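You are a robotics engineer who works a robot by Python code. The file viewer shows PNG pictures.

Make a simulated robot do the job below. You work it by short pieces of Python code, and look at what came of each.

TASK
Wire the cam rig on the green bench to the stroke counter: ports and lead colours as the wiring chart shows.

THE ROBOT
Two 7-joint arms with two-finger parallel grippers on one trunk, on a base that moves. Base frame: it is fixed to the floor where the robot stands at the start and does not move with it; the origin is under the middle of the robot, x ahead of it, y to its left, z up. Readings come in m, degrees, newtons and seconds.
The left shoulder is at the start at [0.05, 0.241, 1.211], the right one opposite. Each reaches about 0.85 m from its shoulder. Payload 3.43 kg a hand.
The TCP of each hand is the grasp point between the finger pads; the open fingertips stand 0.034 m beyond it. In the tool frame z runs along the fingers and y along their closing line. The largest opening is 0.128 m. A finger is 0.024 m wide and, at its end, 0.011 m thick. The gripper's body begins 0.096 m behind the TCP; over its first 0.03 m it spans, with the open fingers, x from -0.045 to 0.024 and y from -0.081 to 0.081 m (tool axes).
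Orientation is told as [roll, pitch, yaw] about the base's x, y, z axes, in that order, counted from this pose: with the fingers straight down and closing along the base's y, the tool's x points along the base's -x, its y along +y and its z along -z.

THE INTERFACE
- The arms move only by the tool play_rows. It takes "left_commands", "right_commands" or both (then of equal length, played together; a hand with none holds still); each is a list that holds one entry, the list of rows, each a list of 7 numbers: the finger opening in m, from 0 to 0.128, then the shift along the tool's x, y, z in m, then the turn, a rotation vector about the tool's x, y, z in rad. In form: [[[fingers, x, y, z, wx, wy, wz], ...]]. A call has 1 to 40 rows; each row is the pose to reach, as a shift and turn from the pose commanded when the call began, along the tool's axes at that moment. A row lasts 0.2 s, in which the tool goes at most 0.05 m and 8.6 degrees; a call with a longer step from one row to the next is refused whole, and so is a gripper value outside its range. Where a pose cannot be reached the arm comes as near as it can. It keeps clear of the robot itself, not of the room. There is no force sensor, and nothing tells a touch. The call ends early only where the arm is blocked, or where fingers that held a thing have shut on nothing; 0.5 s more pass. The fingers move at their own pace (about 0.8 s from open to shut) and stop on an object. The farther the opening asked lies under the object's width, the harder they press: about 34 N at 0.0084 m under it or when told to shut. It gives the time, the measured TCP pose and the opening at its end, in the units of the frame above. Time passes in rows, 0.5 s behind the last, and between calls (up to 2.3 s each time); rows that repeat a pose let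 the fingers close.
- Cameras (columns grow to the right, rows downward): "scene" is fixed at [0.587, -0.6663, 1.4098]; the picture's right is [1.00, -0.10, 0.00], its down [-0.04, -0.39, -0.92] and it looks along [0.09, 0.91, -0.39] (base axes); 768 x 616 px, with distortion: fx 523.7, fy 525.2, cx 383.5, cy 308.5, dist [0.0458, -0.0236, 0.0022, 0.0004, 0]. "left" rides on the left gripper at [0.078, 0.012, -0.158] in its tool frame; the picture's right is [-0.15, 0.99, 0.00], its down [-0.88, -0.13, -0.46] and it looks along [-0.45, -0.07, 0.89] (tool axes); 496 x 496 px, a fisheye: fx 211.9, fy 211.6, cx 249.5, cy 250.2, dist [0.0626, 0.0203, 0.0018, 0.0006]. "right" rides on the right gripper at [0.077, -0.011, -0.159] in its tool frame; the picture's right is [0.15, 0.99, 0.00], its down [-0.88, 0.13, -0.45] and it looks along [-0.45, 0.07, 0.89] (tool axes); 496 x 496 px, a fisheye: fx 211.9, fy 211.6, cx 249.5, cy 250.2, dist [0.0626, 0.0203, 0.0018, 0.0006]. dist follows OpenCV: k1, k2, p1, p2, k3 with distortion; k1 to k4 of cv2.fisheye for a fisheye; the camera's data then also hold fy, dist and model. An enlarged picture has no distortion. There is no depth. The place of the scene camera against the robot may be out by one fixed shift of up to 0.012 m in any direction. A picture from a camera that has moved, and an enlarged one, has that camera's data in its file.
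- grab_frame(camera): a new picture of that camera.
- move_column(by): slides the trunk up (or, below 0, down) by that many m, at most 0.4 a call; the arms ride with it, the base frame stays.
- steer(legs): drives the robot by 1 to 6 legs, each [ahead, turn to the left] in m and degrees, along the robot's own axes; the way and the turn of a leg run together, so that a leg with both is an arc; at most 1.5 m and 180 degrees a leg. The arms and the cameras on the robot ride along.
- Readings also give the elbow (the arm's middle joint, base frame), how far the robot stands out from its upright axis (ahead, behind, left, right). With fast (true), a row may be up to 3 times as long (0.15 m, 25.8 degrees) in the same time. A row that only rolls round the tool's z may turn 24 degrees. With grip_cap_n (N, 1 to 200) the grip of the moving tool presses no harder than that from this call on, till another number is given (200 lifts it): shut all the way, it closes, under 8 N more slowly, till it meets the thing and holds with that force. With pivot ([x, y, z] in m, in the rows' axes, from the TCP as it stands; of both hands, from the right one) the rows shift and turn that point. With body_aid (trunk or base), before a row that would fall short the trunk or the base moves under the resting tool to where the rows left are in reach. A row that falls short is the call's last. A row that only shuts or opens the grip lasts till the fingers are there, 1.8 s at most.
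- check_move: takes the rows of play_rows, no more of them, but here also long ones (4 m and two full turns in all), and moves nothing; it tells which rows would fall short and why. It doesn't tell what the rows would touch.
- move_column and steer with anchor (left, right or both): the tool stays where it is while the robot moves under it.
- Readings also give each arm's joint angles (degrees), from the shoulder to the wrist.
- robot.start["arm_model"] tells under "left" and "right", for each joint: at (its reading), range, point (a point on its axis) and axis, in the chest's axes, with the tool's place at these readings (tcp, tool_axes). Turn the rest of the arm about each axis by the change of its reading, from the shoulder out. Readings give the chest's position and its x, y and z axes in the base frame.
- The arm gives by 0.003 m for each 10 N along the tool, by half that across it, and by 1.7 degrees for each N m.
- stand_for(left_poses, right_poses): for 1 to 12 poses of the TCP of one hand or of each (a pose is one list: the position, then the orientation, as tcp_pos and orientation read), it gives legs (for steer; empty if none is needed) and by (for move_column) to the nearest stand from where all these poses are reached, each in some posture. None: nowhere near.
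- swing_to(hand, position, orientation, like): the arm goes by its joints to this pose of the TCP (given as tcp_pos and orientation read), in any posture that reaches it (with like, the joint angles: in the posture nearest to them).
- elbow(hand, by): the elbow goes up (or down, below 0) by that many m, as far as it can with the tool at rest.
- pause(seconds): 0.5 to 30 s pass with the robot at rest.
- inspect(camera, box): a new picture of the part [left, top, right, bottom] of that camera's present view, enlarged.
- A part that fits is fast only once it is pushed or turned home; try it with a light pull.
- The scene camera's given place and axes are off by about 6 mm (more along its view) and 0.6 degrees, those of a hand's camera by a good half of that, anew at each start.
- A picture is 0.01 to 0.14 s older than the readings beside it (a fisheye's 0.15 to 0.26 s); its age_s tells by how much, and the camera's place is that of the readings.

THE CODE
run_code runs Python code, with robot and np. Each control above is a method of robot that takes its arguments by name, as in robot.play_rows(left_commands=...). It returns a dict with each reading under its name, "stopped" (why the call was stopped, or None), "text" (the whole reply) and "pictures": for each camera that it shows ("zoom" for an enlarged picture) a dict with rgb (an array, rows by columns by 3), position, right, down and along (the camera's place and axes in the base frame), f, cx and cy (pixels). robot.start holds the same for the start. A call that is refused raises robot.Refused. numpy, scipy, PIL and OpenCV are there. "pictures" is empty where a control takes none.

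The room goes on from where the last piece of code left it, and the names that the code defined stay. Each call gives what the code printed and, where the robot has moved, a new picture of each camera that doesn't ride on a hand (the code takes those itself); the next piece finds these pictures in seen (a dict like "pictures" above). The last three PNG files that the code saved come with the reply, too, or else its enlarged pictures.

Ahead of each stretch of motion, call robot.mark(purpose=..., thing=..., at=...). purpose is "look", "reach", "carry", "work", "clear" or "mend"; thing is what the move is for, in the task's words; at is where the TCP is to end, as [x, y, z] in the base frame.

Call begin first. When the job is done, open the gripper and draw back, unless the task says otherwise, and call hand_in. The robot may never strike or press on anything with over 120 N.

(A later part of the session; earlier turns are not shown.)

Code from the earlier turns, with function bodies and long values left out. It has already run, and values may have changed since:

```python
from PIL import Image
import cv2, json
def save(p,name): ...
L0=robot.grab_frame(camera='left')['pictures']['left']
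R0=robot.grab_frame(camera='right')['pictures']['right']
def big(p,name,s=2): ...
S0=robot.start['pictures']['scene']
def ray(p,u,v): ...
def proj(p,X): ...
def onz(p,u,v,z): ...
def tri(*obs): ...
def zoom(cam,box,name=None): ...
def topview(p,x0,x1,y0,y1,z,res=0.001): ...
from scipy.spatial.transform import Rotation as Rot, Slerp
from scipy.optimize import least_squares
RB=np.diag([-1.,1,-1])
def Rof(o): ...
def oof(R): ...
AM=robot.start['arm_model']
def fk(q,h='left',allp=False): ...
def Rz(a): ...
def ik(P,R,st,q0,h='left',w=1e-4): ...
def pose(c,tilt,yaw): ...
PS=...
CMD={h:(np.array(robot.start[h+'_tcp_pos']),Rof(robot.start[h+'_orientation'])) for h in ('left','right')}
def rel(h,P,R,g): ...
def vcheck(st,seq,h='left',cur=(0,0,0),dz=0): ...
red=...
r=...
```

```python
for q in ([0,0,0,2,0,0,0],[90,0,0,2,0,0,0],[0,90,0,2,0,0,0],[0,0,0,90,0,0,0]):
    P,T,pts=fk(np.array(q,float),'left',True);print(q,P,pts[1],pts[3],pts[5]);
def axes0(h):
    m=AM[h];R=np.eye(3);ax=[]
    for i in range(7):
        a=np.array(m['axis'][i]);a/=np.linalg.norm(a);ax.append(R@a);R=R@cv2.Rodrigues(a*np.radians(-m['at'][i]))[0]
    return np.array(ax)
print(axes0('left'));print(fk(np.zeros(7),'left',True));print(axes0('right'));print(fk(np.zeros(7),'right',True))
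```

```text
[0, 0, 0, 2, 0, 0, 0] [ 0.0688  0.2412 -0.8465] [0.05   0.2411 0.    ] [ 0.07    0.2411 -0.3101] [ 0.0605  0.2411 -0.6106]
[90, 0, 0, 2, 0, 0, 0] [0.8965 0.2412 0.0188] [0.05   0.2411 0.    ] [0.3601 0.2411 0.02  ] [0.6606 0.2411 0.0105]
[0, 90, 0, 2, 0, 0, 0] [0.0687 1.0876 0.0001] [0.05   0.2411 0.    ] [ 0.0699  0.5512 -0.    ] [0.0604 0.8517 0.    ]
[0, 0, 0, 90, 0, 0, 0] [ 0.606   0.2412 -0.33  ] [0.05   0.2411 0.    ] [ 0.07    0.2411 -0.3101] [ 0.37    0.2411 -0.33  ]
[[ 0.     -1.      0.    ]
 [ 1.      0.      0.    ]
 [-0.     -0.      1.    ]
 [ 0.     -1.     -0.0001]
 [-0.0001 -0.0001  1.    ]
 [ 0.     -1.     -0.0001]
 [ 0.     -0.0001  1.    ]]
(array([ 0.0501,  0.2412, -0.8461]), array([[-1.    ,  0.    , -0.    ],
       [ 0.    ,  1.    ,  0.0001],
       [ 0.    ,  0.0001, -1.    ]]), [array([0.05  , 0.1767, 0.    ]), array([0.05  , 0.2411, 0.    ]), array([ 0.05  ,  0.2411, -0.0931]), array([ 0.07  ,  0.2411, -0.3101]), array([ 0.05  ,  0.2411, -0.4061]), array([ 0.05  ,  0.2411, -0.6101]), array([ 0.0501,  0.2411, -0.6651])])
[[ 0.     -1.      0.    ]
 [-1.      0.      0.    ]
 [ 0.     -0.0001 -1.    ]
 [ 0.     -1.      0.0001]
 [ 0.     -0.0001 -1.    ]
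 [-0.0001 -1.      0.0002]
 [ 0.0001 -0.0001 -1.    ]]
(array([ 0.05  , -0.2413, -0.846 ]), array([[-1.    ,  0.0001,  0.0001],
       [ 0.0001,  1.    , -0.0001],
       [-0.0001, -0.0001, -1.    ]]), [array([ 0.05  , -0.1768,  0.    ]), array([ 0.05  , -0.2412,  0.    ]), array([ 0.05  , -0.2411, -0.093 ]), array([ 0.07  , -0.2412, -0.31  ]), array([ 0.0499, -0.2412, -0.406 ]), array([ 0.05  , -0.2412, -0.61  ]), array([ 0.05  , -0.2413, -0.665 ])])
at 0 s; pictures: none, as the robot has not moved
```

```python
def rx(a): c,s=np.cos(a),np.sin(a);return np.array([[1,0,0],[0,c,-s],[0,s,c]])
def ry(a): c,s=np.cos(a),np.sin(a);return np.array([[c,0,s],[0,1,0],[-s,0,c]])
def rz(a): c,s=np.cos(a),np.sin(a);return np.array([[c,-s,0],[s,c,0],[0,0,1]])
RG=np.array(AM['left']['range'])
def wrap(a): return (a+180)%360-180
MY=np.diag([1.,-1,1])
def aik(P,R,st,psi,h='left'):
    C=rz(np.radians(st[2]));c=np.array([st[0],st[1],st[3]]);Pl=C.T@(np.array(P)-c);Rl=C.T@R
    if h=='right': Pl=MY@Pl;Rl=MY@Rl@MY
    S=np.array([0.05,0.2411,0]);w=Pl-0.236*Rl[:,2]-S;D=np.linalg.norm(w)
    u=np.array([0.02,0,-0.31]);f=np.array([-0.02,0,-0.30]);a=np.linalg.norm(u);b=np.linalg.norm(f)
    cs=(D*D-a*a-b*b)/(2*a*b)
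    if abs(cs)>1: return None
    q4=np.arccos(cs)+np.arctan(0.02/0.31)+np.arctan(0.02/0.30)
    w0=u+ry(-q4)@f;n0=w0/D;e0=u-n0*(u@n0);e0/=np.linalg.norm(e0)
    n=w/D;up=np.array([0,0,1.])-n*n[2];up/=np.linalg.norm(up);out=np.cross(up,n)
    e=np.cos(np.radians(psi))*up+np.sin(np.radians(psi))*out
    R3=np.stack([n,e,np.cross(n,e)],1)@np.stack([n0,e0,np.cross(n0,e0)],1).T
    q2=np.arcsin(-R3[1,2]);q1=-np.arctan2(R3[0,2],R3[2,2]);q3=np.arctan2(R3[1,0],R3[1,1])
    W=(R3@ry(-q4)).T@Rl@RB
    be=np.arccos(np.clip(W[2,2],-1,1));q5=np.arctan2(W[1,2],W[0,2]);q7=np.arctan2(W[2,1],-W[2,0])
    d=np.degrees;sols=[]
    for sh in ([d(q1),d(q2),d(q3)],[d(q1)+180,180-d(q2),d(q3)+180]):
        for wr in ([d(q5),-d(be),d(q7)],[d(q5)+180,d(be),d(q7)+180]):
            sols.append(wrap(np.array(sh+[d(q4)]+wr)))
    E=S+R3@u
    if h=='right':E=MY@E
    return sols,C@E+c
def margin(q): return np.minimum(q-RG[:,0],RG[:,1]-q)
def feas(seq,name,h='left',n=8):
    # seq: (label,pose,stand)
    psis=np.arange(-90,181,4);cols=[];labs=[]
    for i in range(len(seq)-1):
        a,b=seq[i],seq[i+1];labs.append((len(cols),a[0]))
        for t in np.linspace(0,1,n,endpoint=False):
            v=np.array(a[1])*(1-t)+np.array(b[1])*t;st=np.array(a[2])*(1-t)+np.array(b[2])*t
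            col=np.zeros((4,len(psis),3),np.uint8);R=Rof(v[3:])
            for j,ps in enumerate(psis):
                s=aik(v[:3],R,st,ps,h)
                if s is None: continue
                for k,q in enumerate(s[0]):
                    m=margin(q)
                    col[k,j]=(255,255,255) if m.min()>8 else (190,190,190) if m.min()>0 else [(160,0,0),(0,130,0),(0,0,170),(130,130,0),(130,0,130),(0,130,130),(200,100,0)][int(m.argmin())]
            cols.append(col)
    A=np.stack(cols,2);A[:,-1]=0;A=A.reshape(-1,len(cols),3);sx=max(1,1100//len(cols))
    im=cv2.resize(A,None,fx=sx,fy=3,interpolation=cv2.INTER_NEAREST);im=np.vstack([np.full((30,im.shape[1],3),255,np.uint8),im])
    for i,(c,l) in enumerate(labs): cv2.putText(im,l,(c*sx,12+13*(i%2)),0,0.4,(0,0,0),1);cv2.line(im,(c*sx,28),(c*sx,im.shape[0]),(90,90,90),1)
    for k in range(4):
        for ps in (0,90): r=30+3*(k*len(psis)+int((ps+90)/4));cv2.line(im,(0,r),(im.shape[1],r),(90,90,90),1);cv2.putText(im,str(ps),(0,r),0,0.4,(255,100,100),1)
    Image.fromarray(im).save(name)
def job(F,N):
    return [('r2',pose([1.043,0.173,0.857],25,-37),F),('up',pose([0.95,0.3,1.2],25,-30),F),('bk',pose([0.8,0.35,1.3],25,-20),N),('dn',pose([0.62,0.1,1.15],25,0),N),('A',pose([0.67,0.245,0.895],25,0),N),('r1',pose([0.61,0.05,0.857],5,-90),N),('p4',pose([0.55,0.365,0.895],5,0),N),
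    ('up',pose([0.65,0.2,1.1],5,-90),N),('y1',pose([0.876,0.069,0.857],3,-182),F),('B',pose([0.67,0.183,0.895],3,0),F),('y2',pose([0.876,0.027,0.857],3,-182),F),('',pose([0.65,0.1,1.05],3,-90),N),('p2',pose([0.55,0.458,0.895],3,0),N),('',pose([0.65,0.4,1.1],3,0),N),('b2',pose([1.09,0.279,0.857],35,-8),F),('bk',pose([0.8,0.35,1.1],35,0),N),('C',pose([0.67,0.12,0.895],35,0),N),('b1',pose([0.9,0.33,0.857],10,0),F),('p1',pose([0.55,0.505,0.895],10,0),N),('',pose([0.5,0.505,1],10,0),N)]
feas(job((0.22,0.1,-40,1.21),(0.22,0.1,0,1.21)),'f1.png')
feas(job((0.22,-0.03,-40,1.21),(0.22,-0.03,-10,1.21)),'f2.png')
print([ (ps,aik(CMD['left'][0],CMD['left'][1],(0,0,0,1.2117),ps)[0][2]) for ps in (45,50,55)])
```

```text
[(45, array([-17.1888, 145.0166,  31.8354, 113.0027, 139.8857, -74.21  ,
        40.3219])), (50, array([-20.0604, 141.6167,  36.4059, 113.0027, 136.4114, -77.0332,
        43.5745])), (55, array([-23.426 , 138.4209,  41.4237, 113.0027, 133.1407, -80.0368,
        46.6144]))]
at 0 s; pictures: f1.png, f2.png
```

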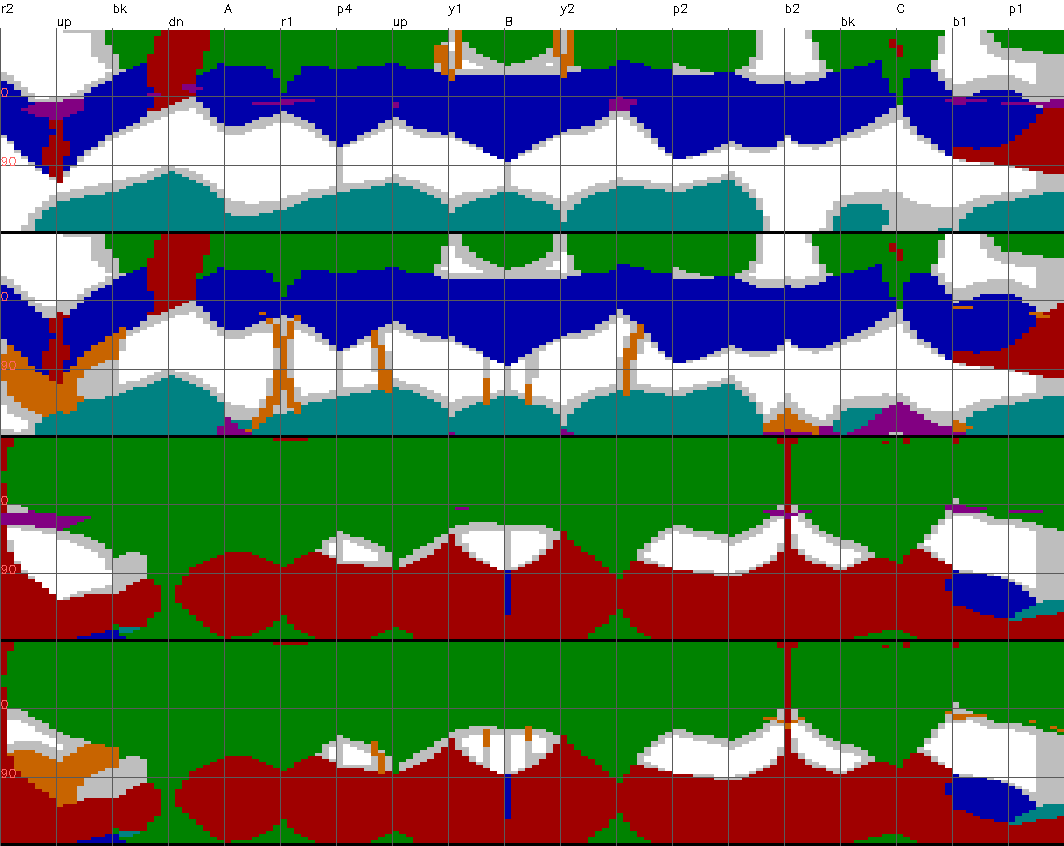

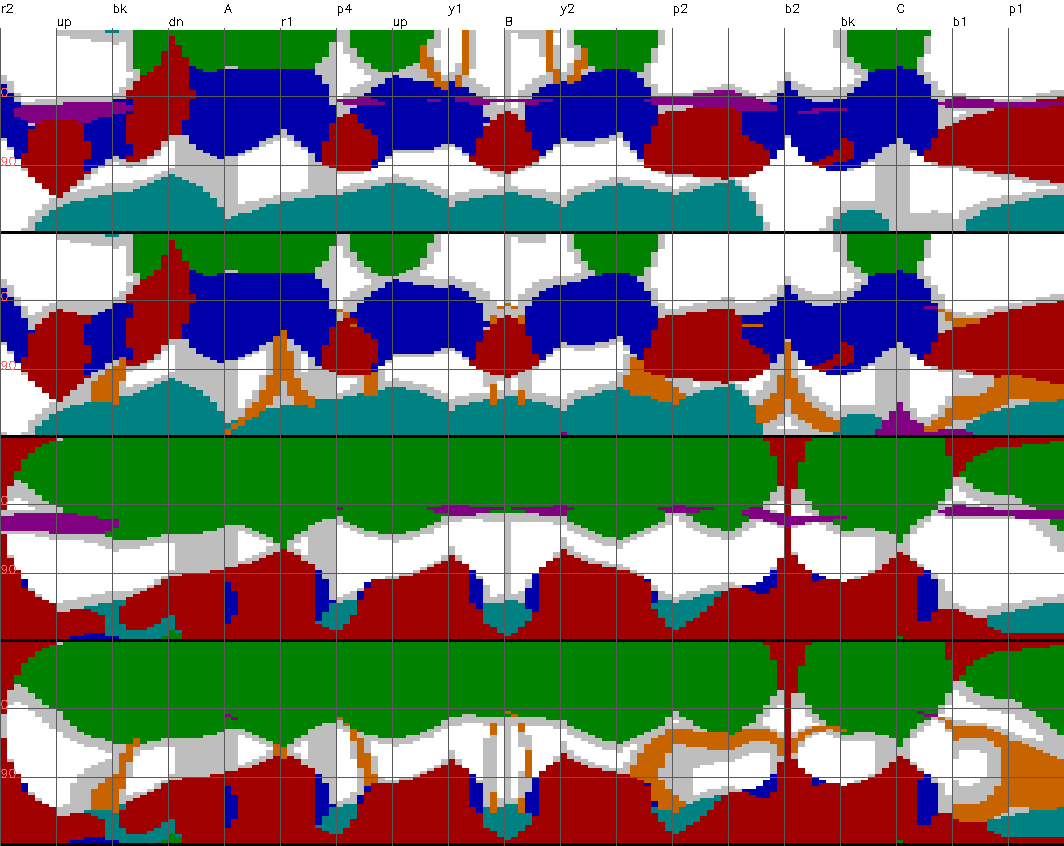

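```python
red=[('',pose([0.87,0.03,1.05],15,-40)),('',pose([1.03,0.18,0.92],27,-37)),('r2',pose([1.043,0.173,0.857],27,-37)),('',pose([0.98,0.28,1.02],27,-20)),('up',pose([0.93,0.32,1.2],27,-10)),('',pose([0.8,0.33,1.3],27,0)),('',pose([0.65,0.31,1.3],27,0)),('dn',pose([0.63,0.2,1.18],27,0)),('',pose([0.57,0.29,1.02],27,0)),('p4',pose([0.54,0.365,0.895],27,0)),('',pose([0.566,0.365,0.895],27,0)),('',pose([0.55,0.33,0.97],20,-20)),('r1',pose([0.63,0.2,0.857],8,-60)),('A',pose([0.66,0.245,0.895],8,0)),('',pose([0.69,0.245,0.895],8,0))]
yel=[('',pose([0.67,0.245,1.03],3,-30)),('',pose([0.8,0.12,1.05],0,-120)),('y1',pose([0.876,0.069,0.857],0,-182)),('',pose([0.8,0.03,0.98],0,-100)),('',pose([0.69,0.06,0.97],0,-30)),('B',pose([0.67,0.183,0.895],0,0)),('',pose([0.69,0.1,1.03],0,-70)),('y2',pose([0.876,0.027,0.857],0,-182)),('',pose([0.7,0.05,1.05],0,-70)),('',pose([0.62,0.25,1.02],0,-20)),('p2',pose([0.545,0.458,0.895],0,0))]
blu=[('',pose([0.55,0.45,1.02],10,0)),('',pose([0.85,0.36,1.02],30,0)),('b2',pose([1.09,0.279,0.857],38,-8)),('',pose([0.9,0.4,1.02],38,0)),('',pose([0.55,0.5,1.0],38,0)),('p1',pose([0.545,0.505,0.895],38,0)),('',pose([0.55,0.5,1.0],38,0)),('b1',pose([1.03,0.33,0.857],30,-10)),('',pose([0.8,0.33,1.1],30,-10))]
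F=(0.215,-0.089,-45,1.21)
feas([(a,b,F) for a,b in red+yel+blu],'f1.png',n=5)
for s in (red,yel,blu): print(vcheck(F,[b for a,b in s])['text'])
```

```text
left hand would fall short: row 7, 8, 9, 10, 11, 12, 13, 14, 15 (row 7: joint 2, 6 at its end (1 is at the shoulder); short by 0.027 m and 0.0 degrees; another posture of the arm reaches the last pose; with body_aid the robot looks for a place from which the rows are in reach)
left hand would fall short: row 10, 11 (row 10: joint 2, 6 at its end (1 is at the shoulder); short by 0.014 m and 3.0 degrees; another posture of the arm reaches the last pose; with body_aid the robot looks for a place from which the rows are in reach)
left hand would fall short: row 1, 2, 3, 5, 6, 7, 8 (row 1: joint 4 at its end (1 is at the shoulder); short by 0.434 m and 31.0 degrees; another posture of the arm reaches the last pose; with body_aid the robot looks for a place from which the rows are in reach)
at 0 s; pictures: scene, f1.png
```

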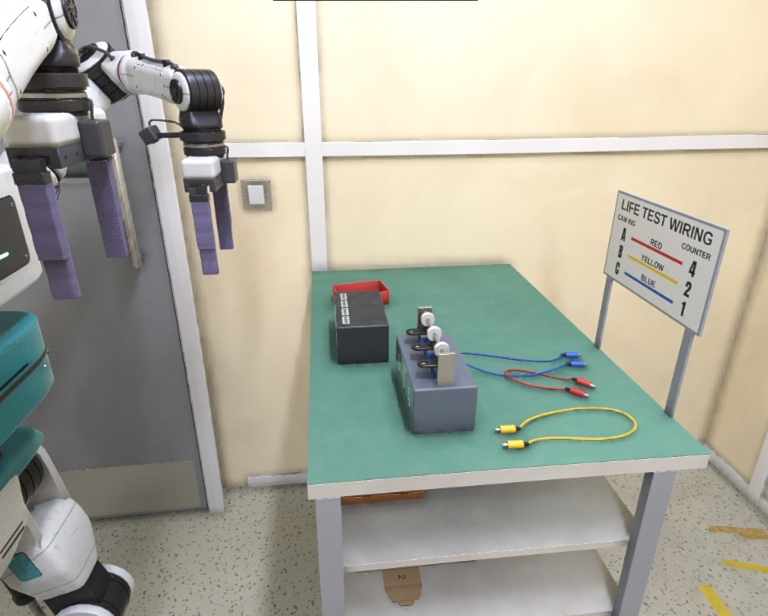

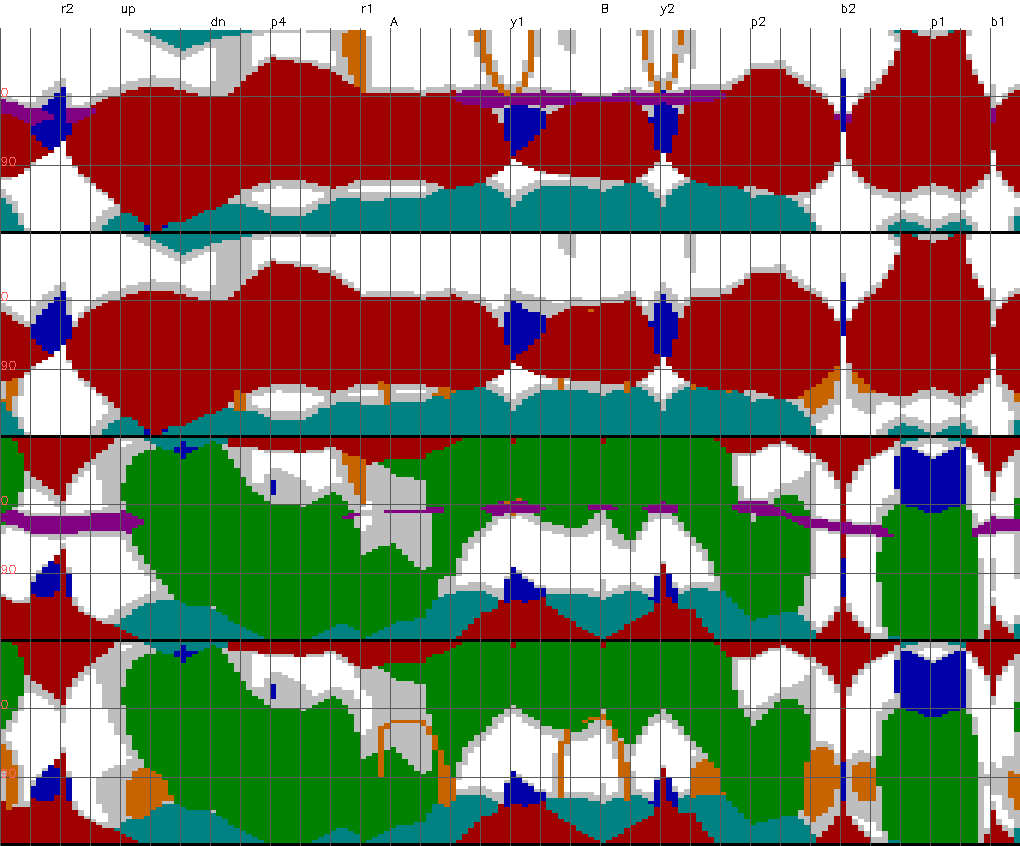

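```python
def vcheck2(seq,h='left',cur=(0,0,0)):
    rows=[]
    for _,v,st in seq:
        C=Rz(st[2]-cur[2]);P=C.T@(np.array(v[:3])-[st[0],st[1],0])+[cur[0],cur[1],0];R=C.T@Rof(v[3:]);rows.append(rel(h,P,R,0.03))
    try: return robot.check_move(**{h+'_commands':[rows]})['text']
    except robot.Refused as e: return 'REF '+str(e)
def job2(yb,hf,hn):
    F=(0.215,yb,hf,1.21);N=(0.215,yb,hn,1.21);M=(0.215,yb,0,1.21);K=(0.215-0.17*np.cos(np.radians(hf)),yb-0.17*np.sin(np.radians(hf)),hf,1.21)
    red=[('',pose([0.87,0.03,1.05],15,-40),F),('',pose([1.03,0.18,0.92],25,-37),F),('r2',pose([1.043,0.173,0.857],25,-37),F),('',pose([0.98,0.28,1.02],25,-20),F),('up',pose([0.92,0.32,1.18],25,-10),F),('tn',pose([0.92,0.32,1.18],25,-10),N),('',pose([0.8,0.33,1.3],25,0),N),('',pose([0.65,0.31,1.3],25,0),N),('dn',pose([0.63,0.2,1.18],25,0),N),('A',pose([0.66,0.245,0.895],25,0),N),('',pose([0.69,0.245,0.895],25,0),N),('r1',pose([0.6,0.15,0.857],0,-60),N),('p4',pose([0.545,0.365,0.895],0,0),N)]
    yel=[('',pose([0.67,0.245,1.03],3,-30),N),('',pose([0.8,0.12,1.05],0,-120),N),('y1',pose([0.876,0.069,0.857],0,-182),N),('',pose([0.8,0.03,0.98],0,-100),N),('',pose([0.69,0.06,0.97],0,-30),N),('B',pose([0.67,0.183,0.895],0,0),N),('',pose([0.69,0.1,1.03],0,-70),N),('y2',pose([0.876,0.027,0.857],0,-182),N),('',pose([0.7,0.05,1.05],0,-70),N),('',pose([0.62,0.25,1.02],0,-20),N),('p2',pose([0.545,0.458,0.895],0,0),N)]
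    blu=[('',pose([0.62,0.45,1.05],10,0),N),('',pose([0.85,0.2,1.05],30,-20),F),('b2',pose([1.09,0.279,0.857],35,-8),F),('',pose([0.9,0.3,1.02],35,-20),F),('',pose([0.55,0.5,1.0],35,0),M),('p1',pose([0.545,0.505,0.895],35,0),M),('',pose([0.55,0.5,1.0],35,0),M),('b1',pose([1.03,0.33,0.857],25,-10),F),('',pose([0.8,0.33,1.1],25,-10),F),('',pose([0.8,0.33,1.1],25,-10),N),('C',pose([0.67,0.12,0.895],25,0),N),('',pose([0.69,0.12,0.895],25,0),N)]
    return red,yel,blu
for i,a in enumerate([(-0.07,-50,-12),(-0.11,-50,-10)]):
    J=job2(*a);feas(J[0]+J[1]+J[2],'f%d.png'%i,n=5)
    for s in J: print(a,vcheck2(s))
```

```text
(-0.07, -50, -12) every row is in reach
(-0.07, -50, -12) left hand would fall short: row 3, 4, 8, 9 (row 3: joint 1, 2 at its end (1 is at the shoulder); short by 0.113 m and 33.0 degrees; another posture of the arm reaches the last pose; with body_aid the robot looks for a place from which the rows are in reach)
(-0.07, -50, -12) every row is in reach
(-0.11, -50, -10) every row is in reach
(-0.11, -50, -10) left hand would fall short: row 3, 4, 8, 9 (row 3: joint 1, 2 at its end (1 is at the shoulder); short by 0.107 m and 31.0 degrees; another posture of the arm reaches the last pose; with body_aid the robot looks for a place from which the rows are in reach)
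(-0.11, -50, -10) every row is in reach
at 0 s; pictures: scene, f0.png, f1.png
```

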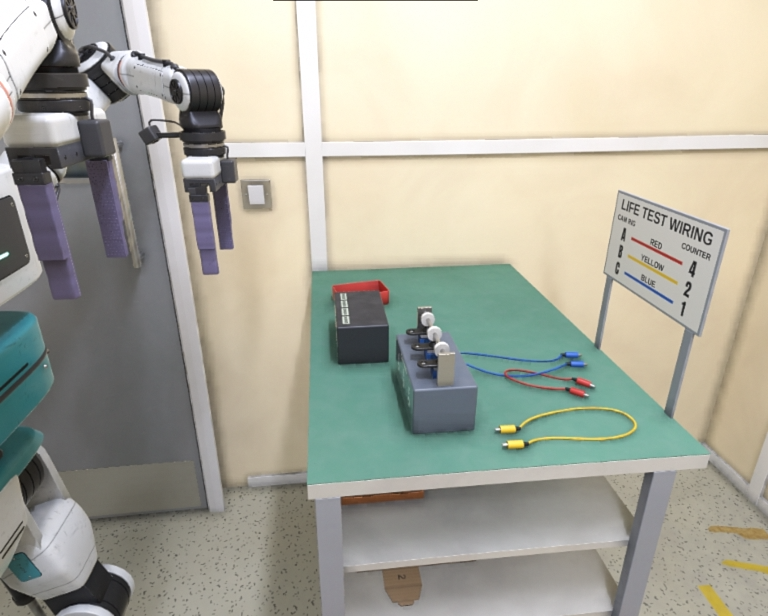

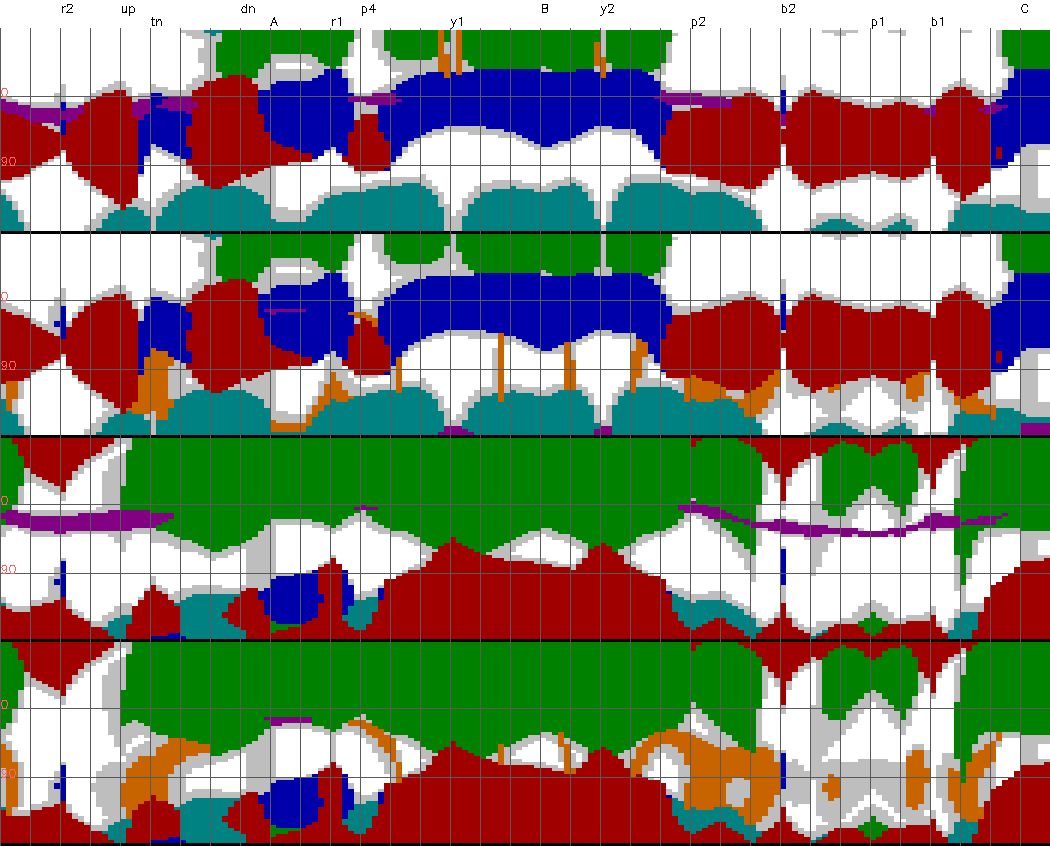

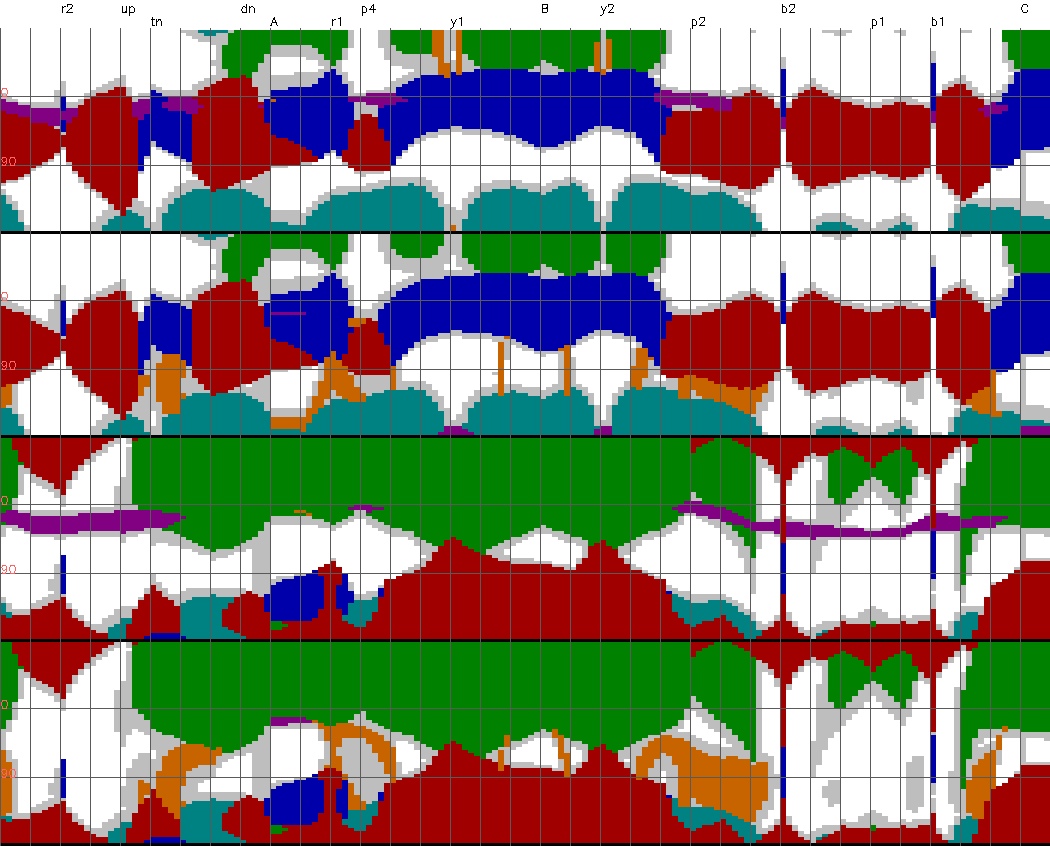

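```python
from scipy.interpolate import CubicSpline, PchipInterpolator
ST={'g':0.128};LOG=[]
def show(r):
    ST['r']=r
    print('t',r.get('clock'),'stopped',r['stopped'],'tcp',r['left_tcp_pos'],r['left_orientation'],'open',r['left_opening'],'\n q',r['left_joint angles'],'elbow',r['left_elbow'],'base',r['robot x, y, heading'],'chest',r['chest position'])
    print(' cmd',CMD['left'][0],oof(CMD['left'][1]).round(1))
def sync(r):
    for h in ('left','right'): CMD[h]=(np.array(r[h+'_tcp_pos']),Rof(r[h+'_orientation']))
th=np.radians(48);L=0.218/np.sin(th)*th
robot.mark(purpose='reach',thing='red lead',at=[0.64,-0.22,1.152])
r=robot.steer(legs=[[float(L),-48.0]]);sync(r);show(r);print(r['text'])
L1=robot.grab_frame(camera='left')['pictures']['left'];big(L1,'l.png')
```

```text
t 2.7 stopped None tcp [0.6399, -0.2198, 1.1533] [0.0, 0.1, -47.8] open 0.1281 
 q [-26.5, 135.9, 45.9, 113.0, 130.5, -82.8, 48.8] elbow [0.6616, 0.0809, 1.4134] base [0.2158, -0.0972, -47.7] chest [0.2175, -0.0954, 1.2119]
 cmd [ 0.6399 -0.2198  1.1533] [  0.    0.1 -47.8]
clock: 2.7
left_tcp_pos: [0.6399, -0.2198, 1.1533]
left_orientation: [0.0, 0.1, -47.8]
left_opening: 0.1281
left_joint angles: [-26.5, 135.9, 45.9, 113.0, 130.5, -82.8, 48.8]
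left_elbow: [0.6616, 0.0809, 1.4134]
right_tcp_pos: [0.3774, -0.3555, 1.2313]
right_orientation: [0.2, -0.1, -47.9]
right_opening: 0.128
right_joint angles: [115.4, 20.1, -66.7, 105.1, -56.2, 111.6, -83.2]
right_elbow: [0.1825, -0.5516, 1.3473]
trunk travel left (down, up): [-0.383, 0.018]
robot x, y, heading: [0.2158, -0.0972, -47.7]
stands out: [0.423, 0.28, 0.52, 0.393]
chest position: [0.2175, -0.0954, 1.2119]
chest axes: [[0.6713, -0.7412, 0.0002], [0.7412, 0.6713, 0.0], [-0.0001, 0.0002, 1.0]]
at 3 s; pictures: scene, l.png
```

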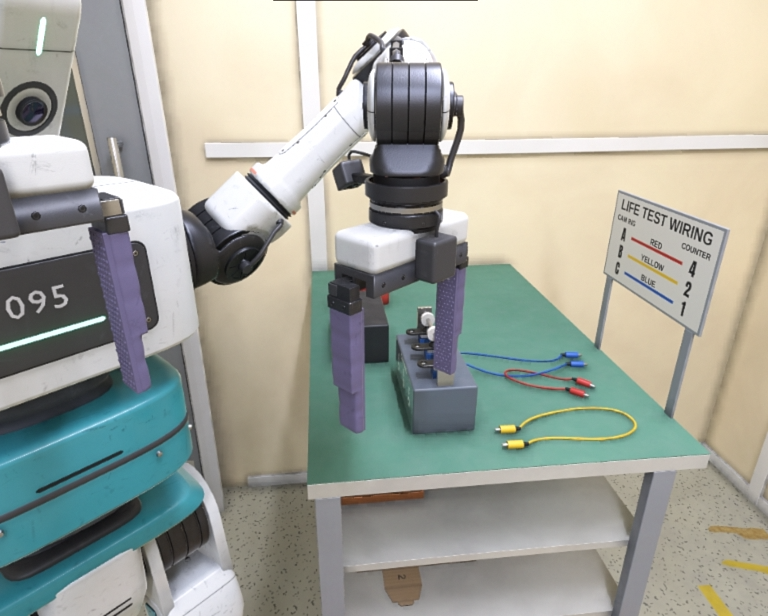

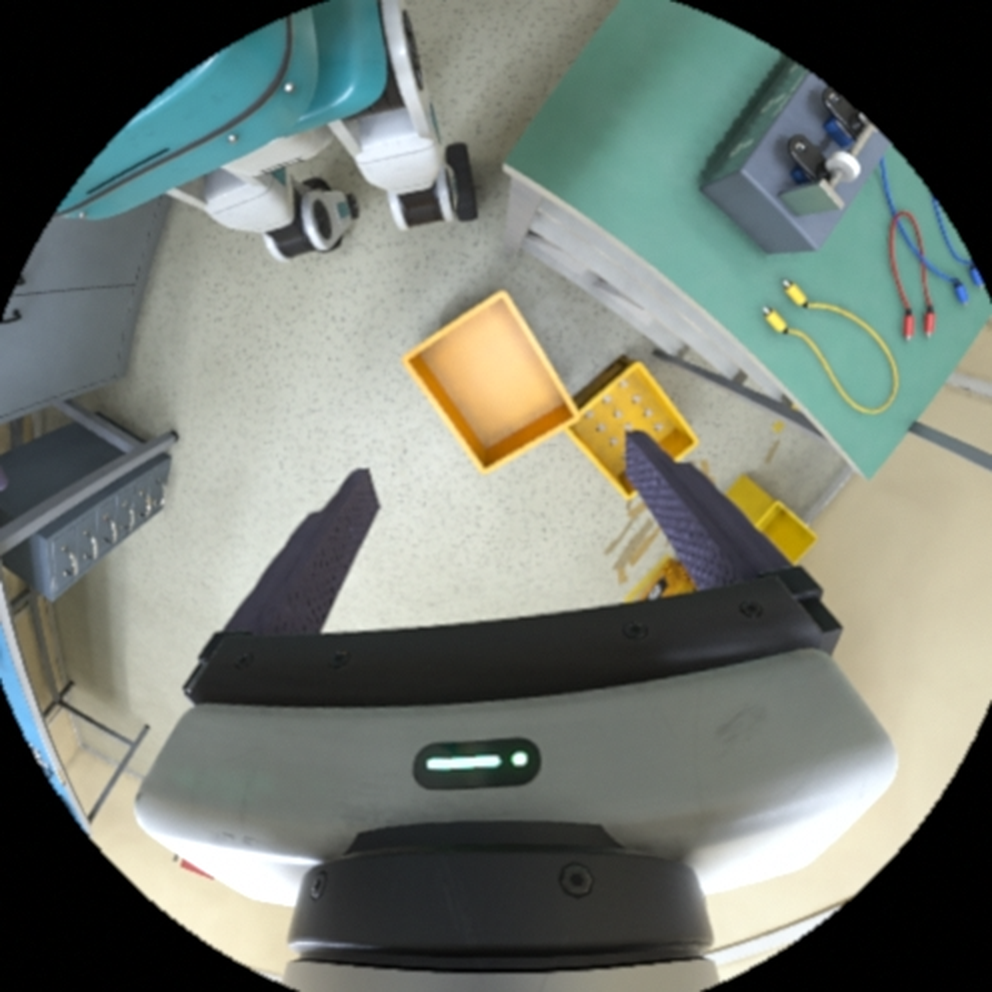

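```python
def station():
    r=ST['r'];s={'P':np.array(r['left_tcp_pos']),'R':Rof(r['left_orientation']),'cP':CMD['left'][0].copy(),'cR':CMD['left'][1].copy(),'g':r['left_opening']}
    s['pic']=robot.grab_frame(camera='left')['pictures']['left'];LOG.append(s);return len(LOG)-1
def zat(cam,X,half,name=None):
    p=LOG[-1]['pic'] if cam=='left' else S0
    u,v=proj(p,X);W,H=(496,496) if cam=='left' else (768,616)
    hv=half if cam=='left' else half*0.8
    z=zoom(cam,[max(0,u-half),max(0,v-hv),min(W,u+half),min(H,v+hv)],name);z['st']=len(LOG)-1;z['cam']=cam;return z
def tile(ps,name,cols=None,s=1):
    ims=[np.asarray(p['rgb'] if isinstance(p,dict) else p).astype(np.uint8) for p in ps];cols=cols or len(ims)
    H=max(i.shape[0] for i in ims);W=max(i.shape[1] for i in ims);H=500 if H<=500 else H;W=500 if W<=500 else W
    out=np.zeros((H*((len(ims)+cols-1)//cols),W*cols,3),np.uint8)
    for k,i in enumerate(ims): out[(k//cols)*H:(k//cols)*H+i.shape[0],(k%cols)*W:(k%cols)*W+i.shape[1]]=i
    Image.fromarray(cv2.resize(out,None,fx=s,fy=s,interpolation=cv2.INTER_CUBIC)).save(name)
i=station();s=LOG[i]
T=lambda x,s=None:(s or LOG[-1])['P']+(s or LOG[-1])['R']@np.array(x)
print(s['R'].T@(s['pic']['position']-s['P']),s['R'].T@s['pic']['right'],s['R'].T@s['pic']['down'],s['R'].T@s['pic']['along'])
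Ps,Rs=np.array(robot.start['left_tcp_pos']),Rof(robot.start['left_orientation'])
print(Rs.T@(L0['position']-Ps),Rs.T@L0['right'],Rs.T@L0['down'],Rs.T@L0['along'])
a1=zat('left',T([0,0.068,0.034]),25);a2=zat('left',T([0,-0.068,0.034]),25)
a3=zat('left',[0.875,0.048,0.857],30);a4=zat('left',[1.07,0.22,0.857],30);a5=zat('left',[0.53,-0.025,0.85],30);a6=zat('left',[1.183,-0.014,0.85],30)
tile([a1,a2,a3,a4,a5,a6],'t.png',3)
a7=zat('scene',T([0,0,0.034]),75,'s.png')
print({k:v for k,v in a1.items() if k!='rgb'})
for z,sg in ((a1,1),(a2,-1),(a7,1),(a7,-1)):
    print([proj(z,T([x,sg*y,0.034])).round(0) for y in (0.064,0.075) for x in (0.012,-0.012)])
```

```text
[ 0.0778  0.0132 -0.1569] [-0.1449  0.9894  0.0007] [-0.8799 -0.1285 -0.4575] [-0.4526 -0.0669  0.8891]
[ 0.0781  0.0134 -0.1591] [-0.147   0.989  -0.0001] [-0.8803 -0.1309 -0.456 ] [-0.4511 -0.067   0.8899]
{'position': array([ 0.5976, -0.1535,  1.3103]), 'right': array([ 0.8303,  0.5573, -0.001 ]), 'down': array([ 0.4964, -0.7387,  0.456 ]), 'along': array([ 0.2534, -0.3791, -0.8899]), 'f': 1850.3, 'cx': -362.9, 'cy': 492.7, 'age_s': 0.198, 'st': 0, 'cam': 'left'}
[array([203., 153.]), array([204., 360.]), array([308., 139.]), array([304., 347.])]
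[array([261., 148.]), array([321., 338.]), array([165., 161.]), array([230., 350.])]
[array([541., 166.]), array([631., 205.]), array([572., 147.]), array([662., 185.])]
[array([106., 426.]), array([199., 479.]), array([ 62., 452.]), array([155., 508.])]
at 3 s; pictures: t.png, s.png
```

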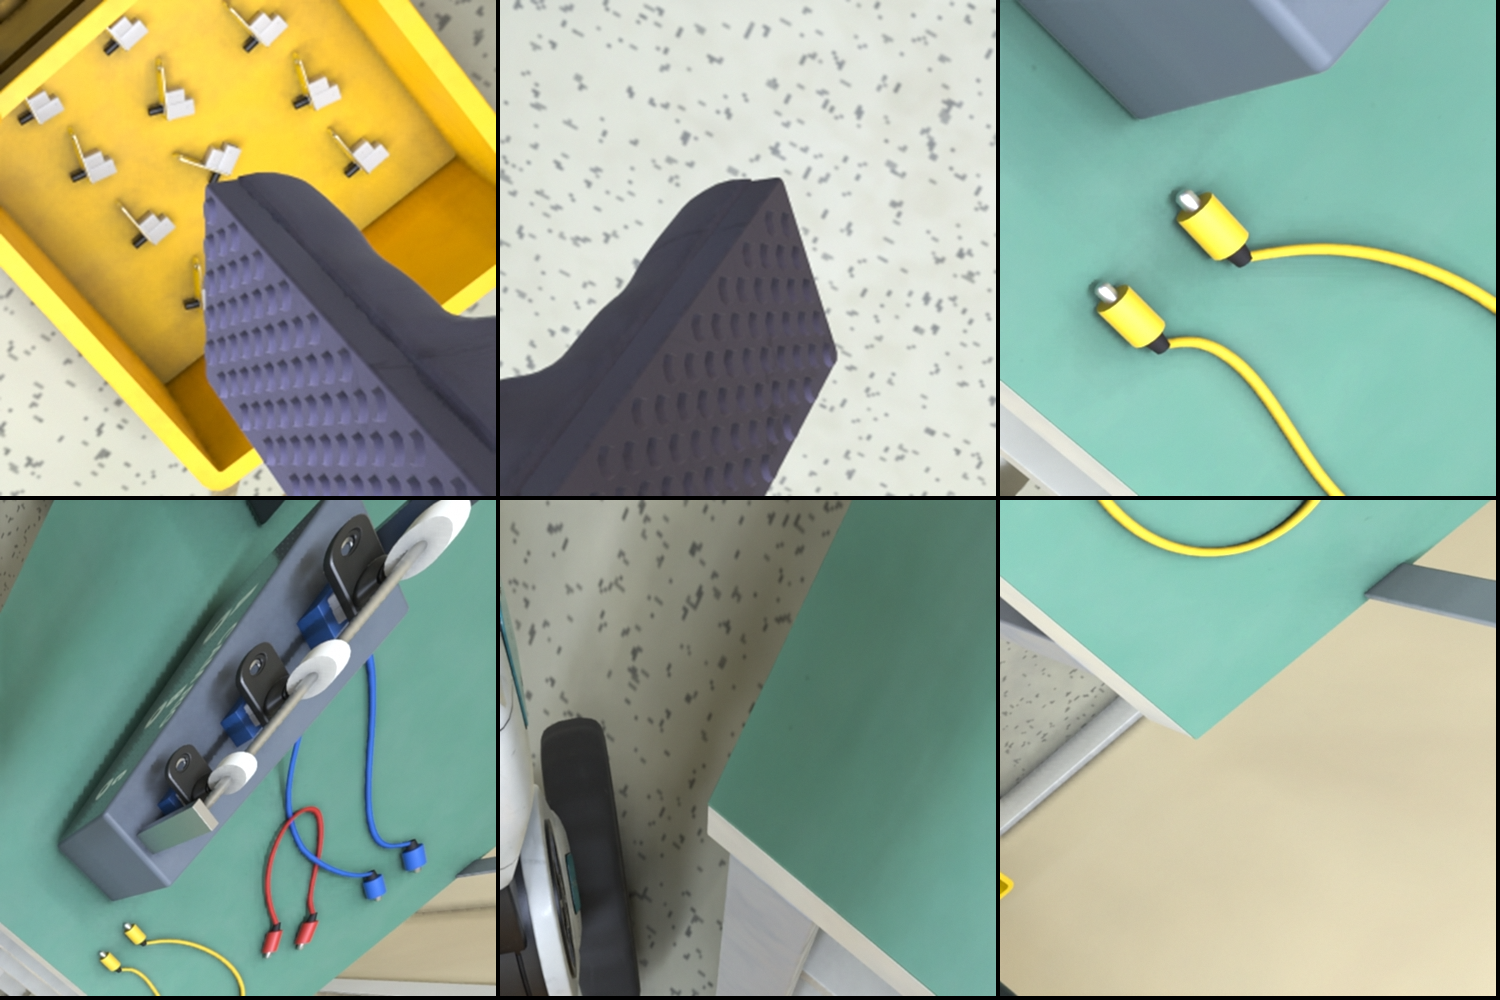

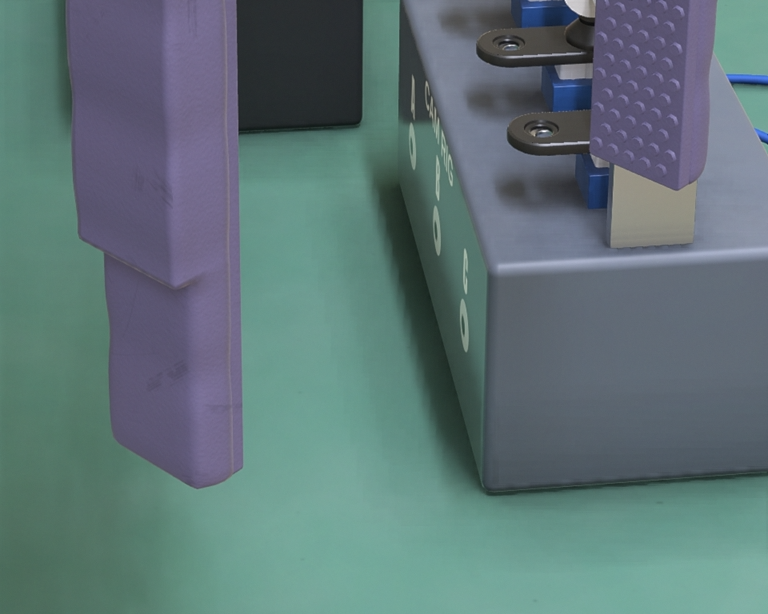

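```python
def W(c,tilt,yaw,off=(0,0,0.030),roll=0):
    R=Rof([roll,-tilt,yaw]);return (np.array(c,float)-R@np.array(off),R)
def mkrows(wps,g=None,v=0.2,w=36,h='left',nmin=2,gat=(0,1),ease=True):
    P=[CMD[h][0]]+[np.array(p) for p,_ in wps];Rr=Rot.from_matrix([CMD[h][1]]+[R for _,R in wps])
    dur=[max(np.linalg.norm(P[i+1]-P[i])/v,np.degrees((Rr[i].inv()*Rr[i+1]).magnitude())/w,1e-3) for i in range(len(wps))]
    t=np.r_[0,np.cumsum(dur)];sp=PchipInterpolator(t,np.array(P));sl=Slerp(t,Rr)
    n=max(nmin,int(np.ceil(t[-1]/0.2))+(2 if ease and t[-1]>0.3 else 0))
    while True:
        k=np.arange(n)+0.5;wt=np.minimum(1,np.minimum(k,n-k)/2.5) if ease else np.ones(n);s=np.cumsum(wt)/wt.sum()*t[-1];s=np.minimum(s,t[-1])
        PP=sp(np.r_[0,s]);RR=sl(np.r_[0,s])
        if np.linalg.norm(np.diff(PP,axis=0),axis=1).max()<0.049 and np.degrees((RR[:-1].inv()*RR[1:]).magnitude()).max()<8.4: break
        n+=1
    g0=ST['g'];g=g0 if g is None else g
    gs=[g0+(g-g0)*np.clip(((i+1)/n-gat[0])/max(gat[1]-gat[0],1e-6),0,1) for i in range(n)]
    return [rel(h,PP[i+1],RR[i+1].as_matrix(),gs[i]) for i in range(n)],g
def chk(wps,**k):
    rows,g=mkrows(wps,**k);return len(rows),robot.check_move(left_commands=[rows[:40]])['text']
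def go(wps,purpose,thing,force=False,extra={},**k):
    rows,g=mkrows(wps,**k);assert len(rows)<=40,len(rows)
    c=robot.check_move(left_commands=[rows])['text']
    if 'every row' not in c and not force: raise RuntimeError(c)
    robot.mark(purpose=purpose,thing=thing,at=[round(float(x),4) for x in wps[-1][0]])
    r=robot.play_rows(left_commands=[rows],**extra);ST['g']=g
    CMD['left']=(np.array(wps[-1][0],float),wps[-1][1]);show(r)
    if r['stopped'] or np.linalg.norm(CMD['left'][0]-r['left_tcp_pos'])>0.005: print('!!!!',r['text'])
    return r
r=go([W([1.025,0.187,0.925],25,-37)],'reach','red lead plug',g=0.036,gat=(0.1,0.7))
station();big(LOG[-1]['pic'],'l.png')
b1=zat('left',[1.058,0.187,0.857],42);b2=zat('left',[1.095,0.30,0.857],36);b3=zat('left',[0.875,0.048,0.857],30);b4=zat('left',T([0,0,0.034]),36)
tile([b1,b2,b3,b4],'t.png',2)
b5=zat('scene',[1.04,0.18,0.885],64,'s.png')
print(r['pictures'].keys())
```

```text
t 6.5 stopped None tcp [1.0137, 0.1958, 0.9478] [-0.3, -25.2, -37.0] open 0.0363 
 q [-17.3, 69.3, 47.2, 56.3, 72.6, -81.0, -37.4] elbow [0.6393, 0.237, 1.1164] base [0.216, -0.0974, -47.8] chest [0.2178, -0.0958, 1.2118]
 cmd [1.0149 0.1946 0.9522] [ -0. -25. -37.]
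dict_keys([])
at 6 s; pictures: scene, l.png, t.png, s.png
```

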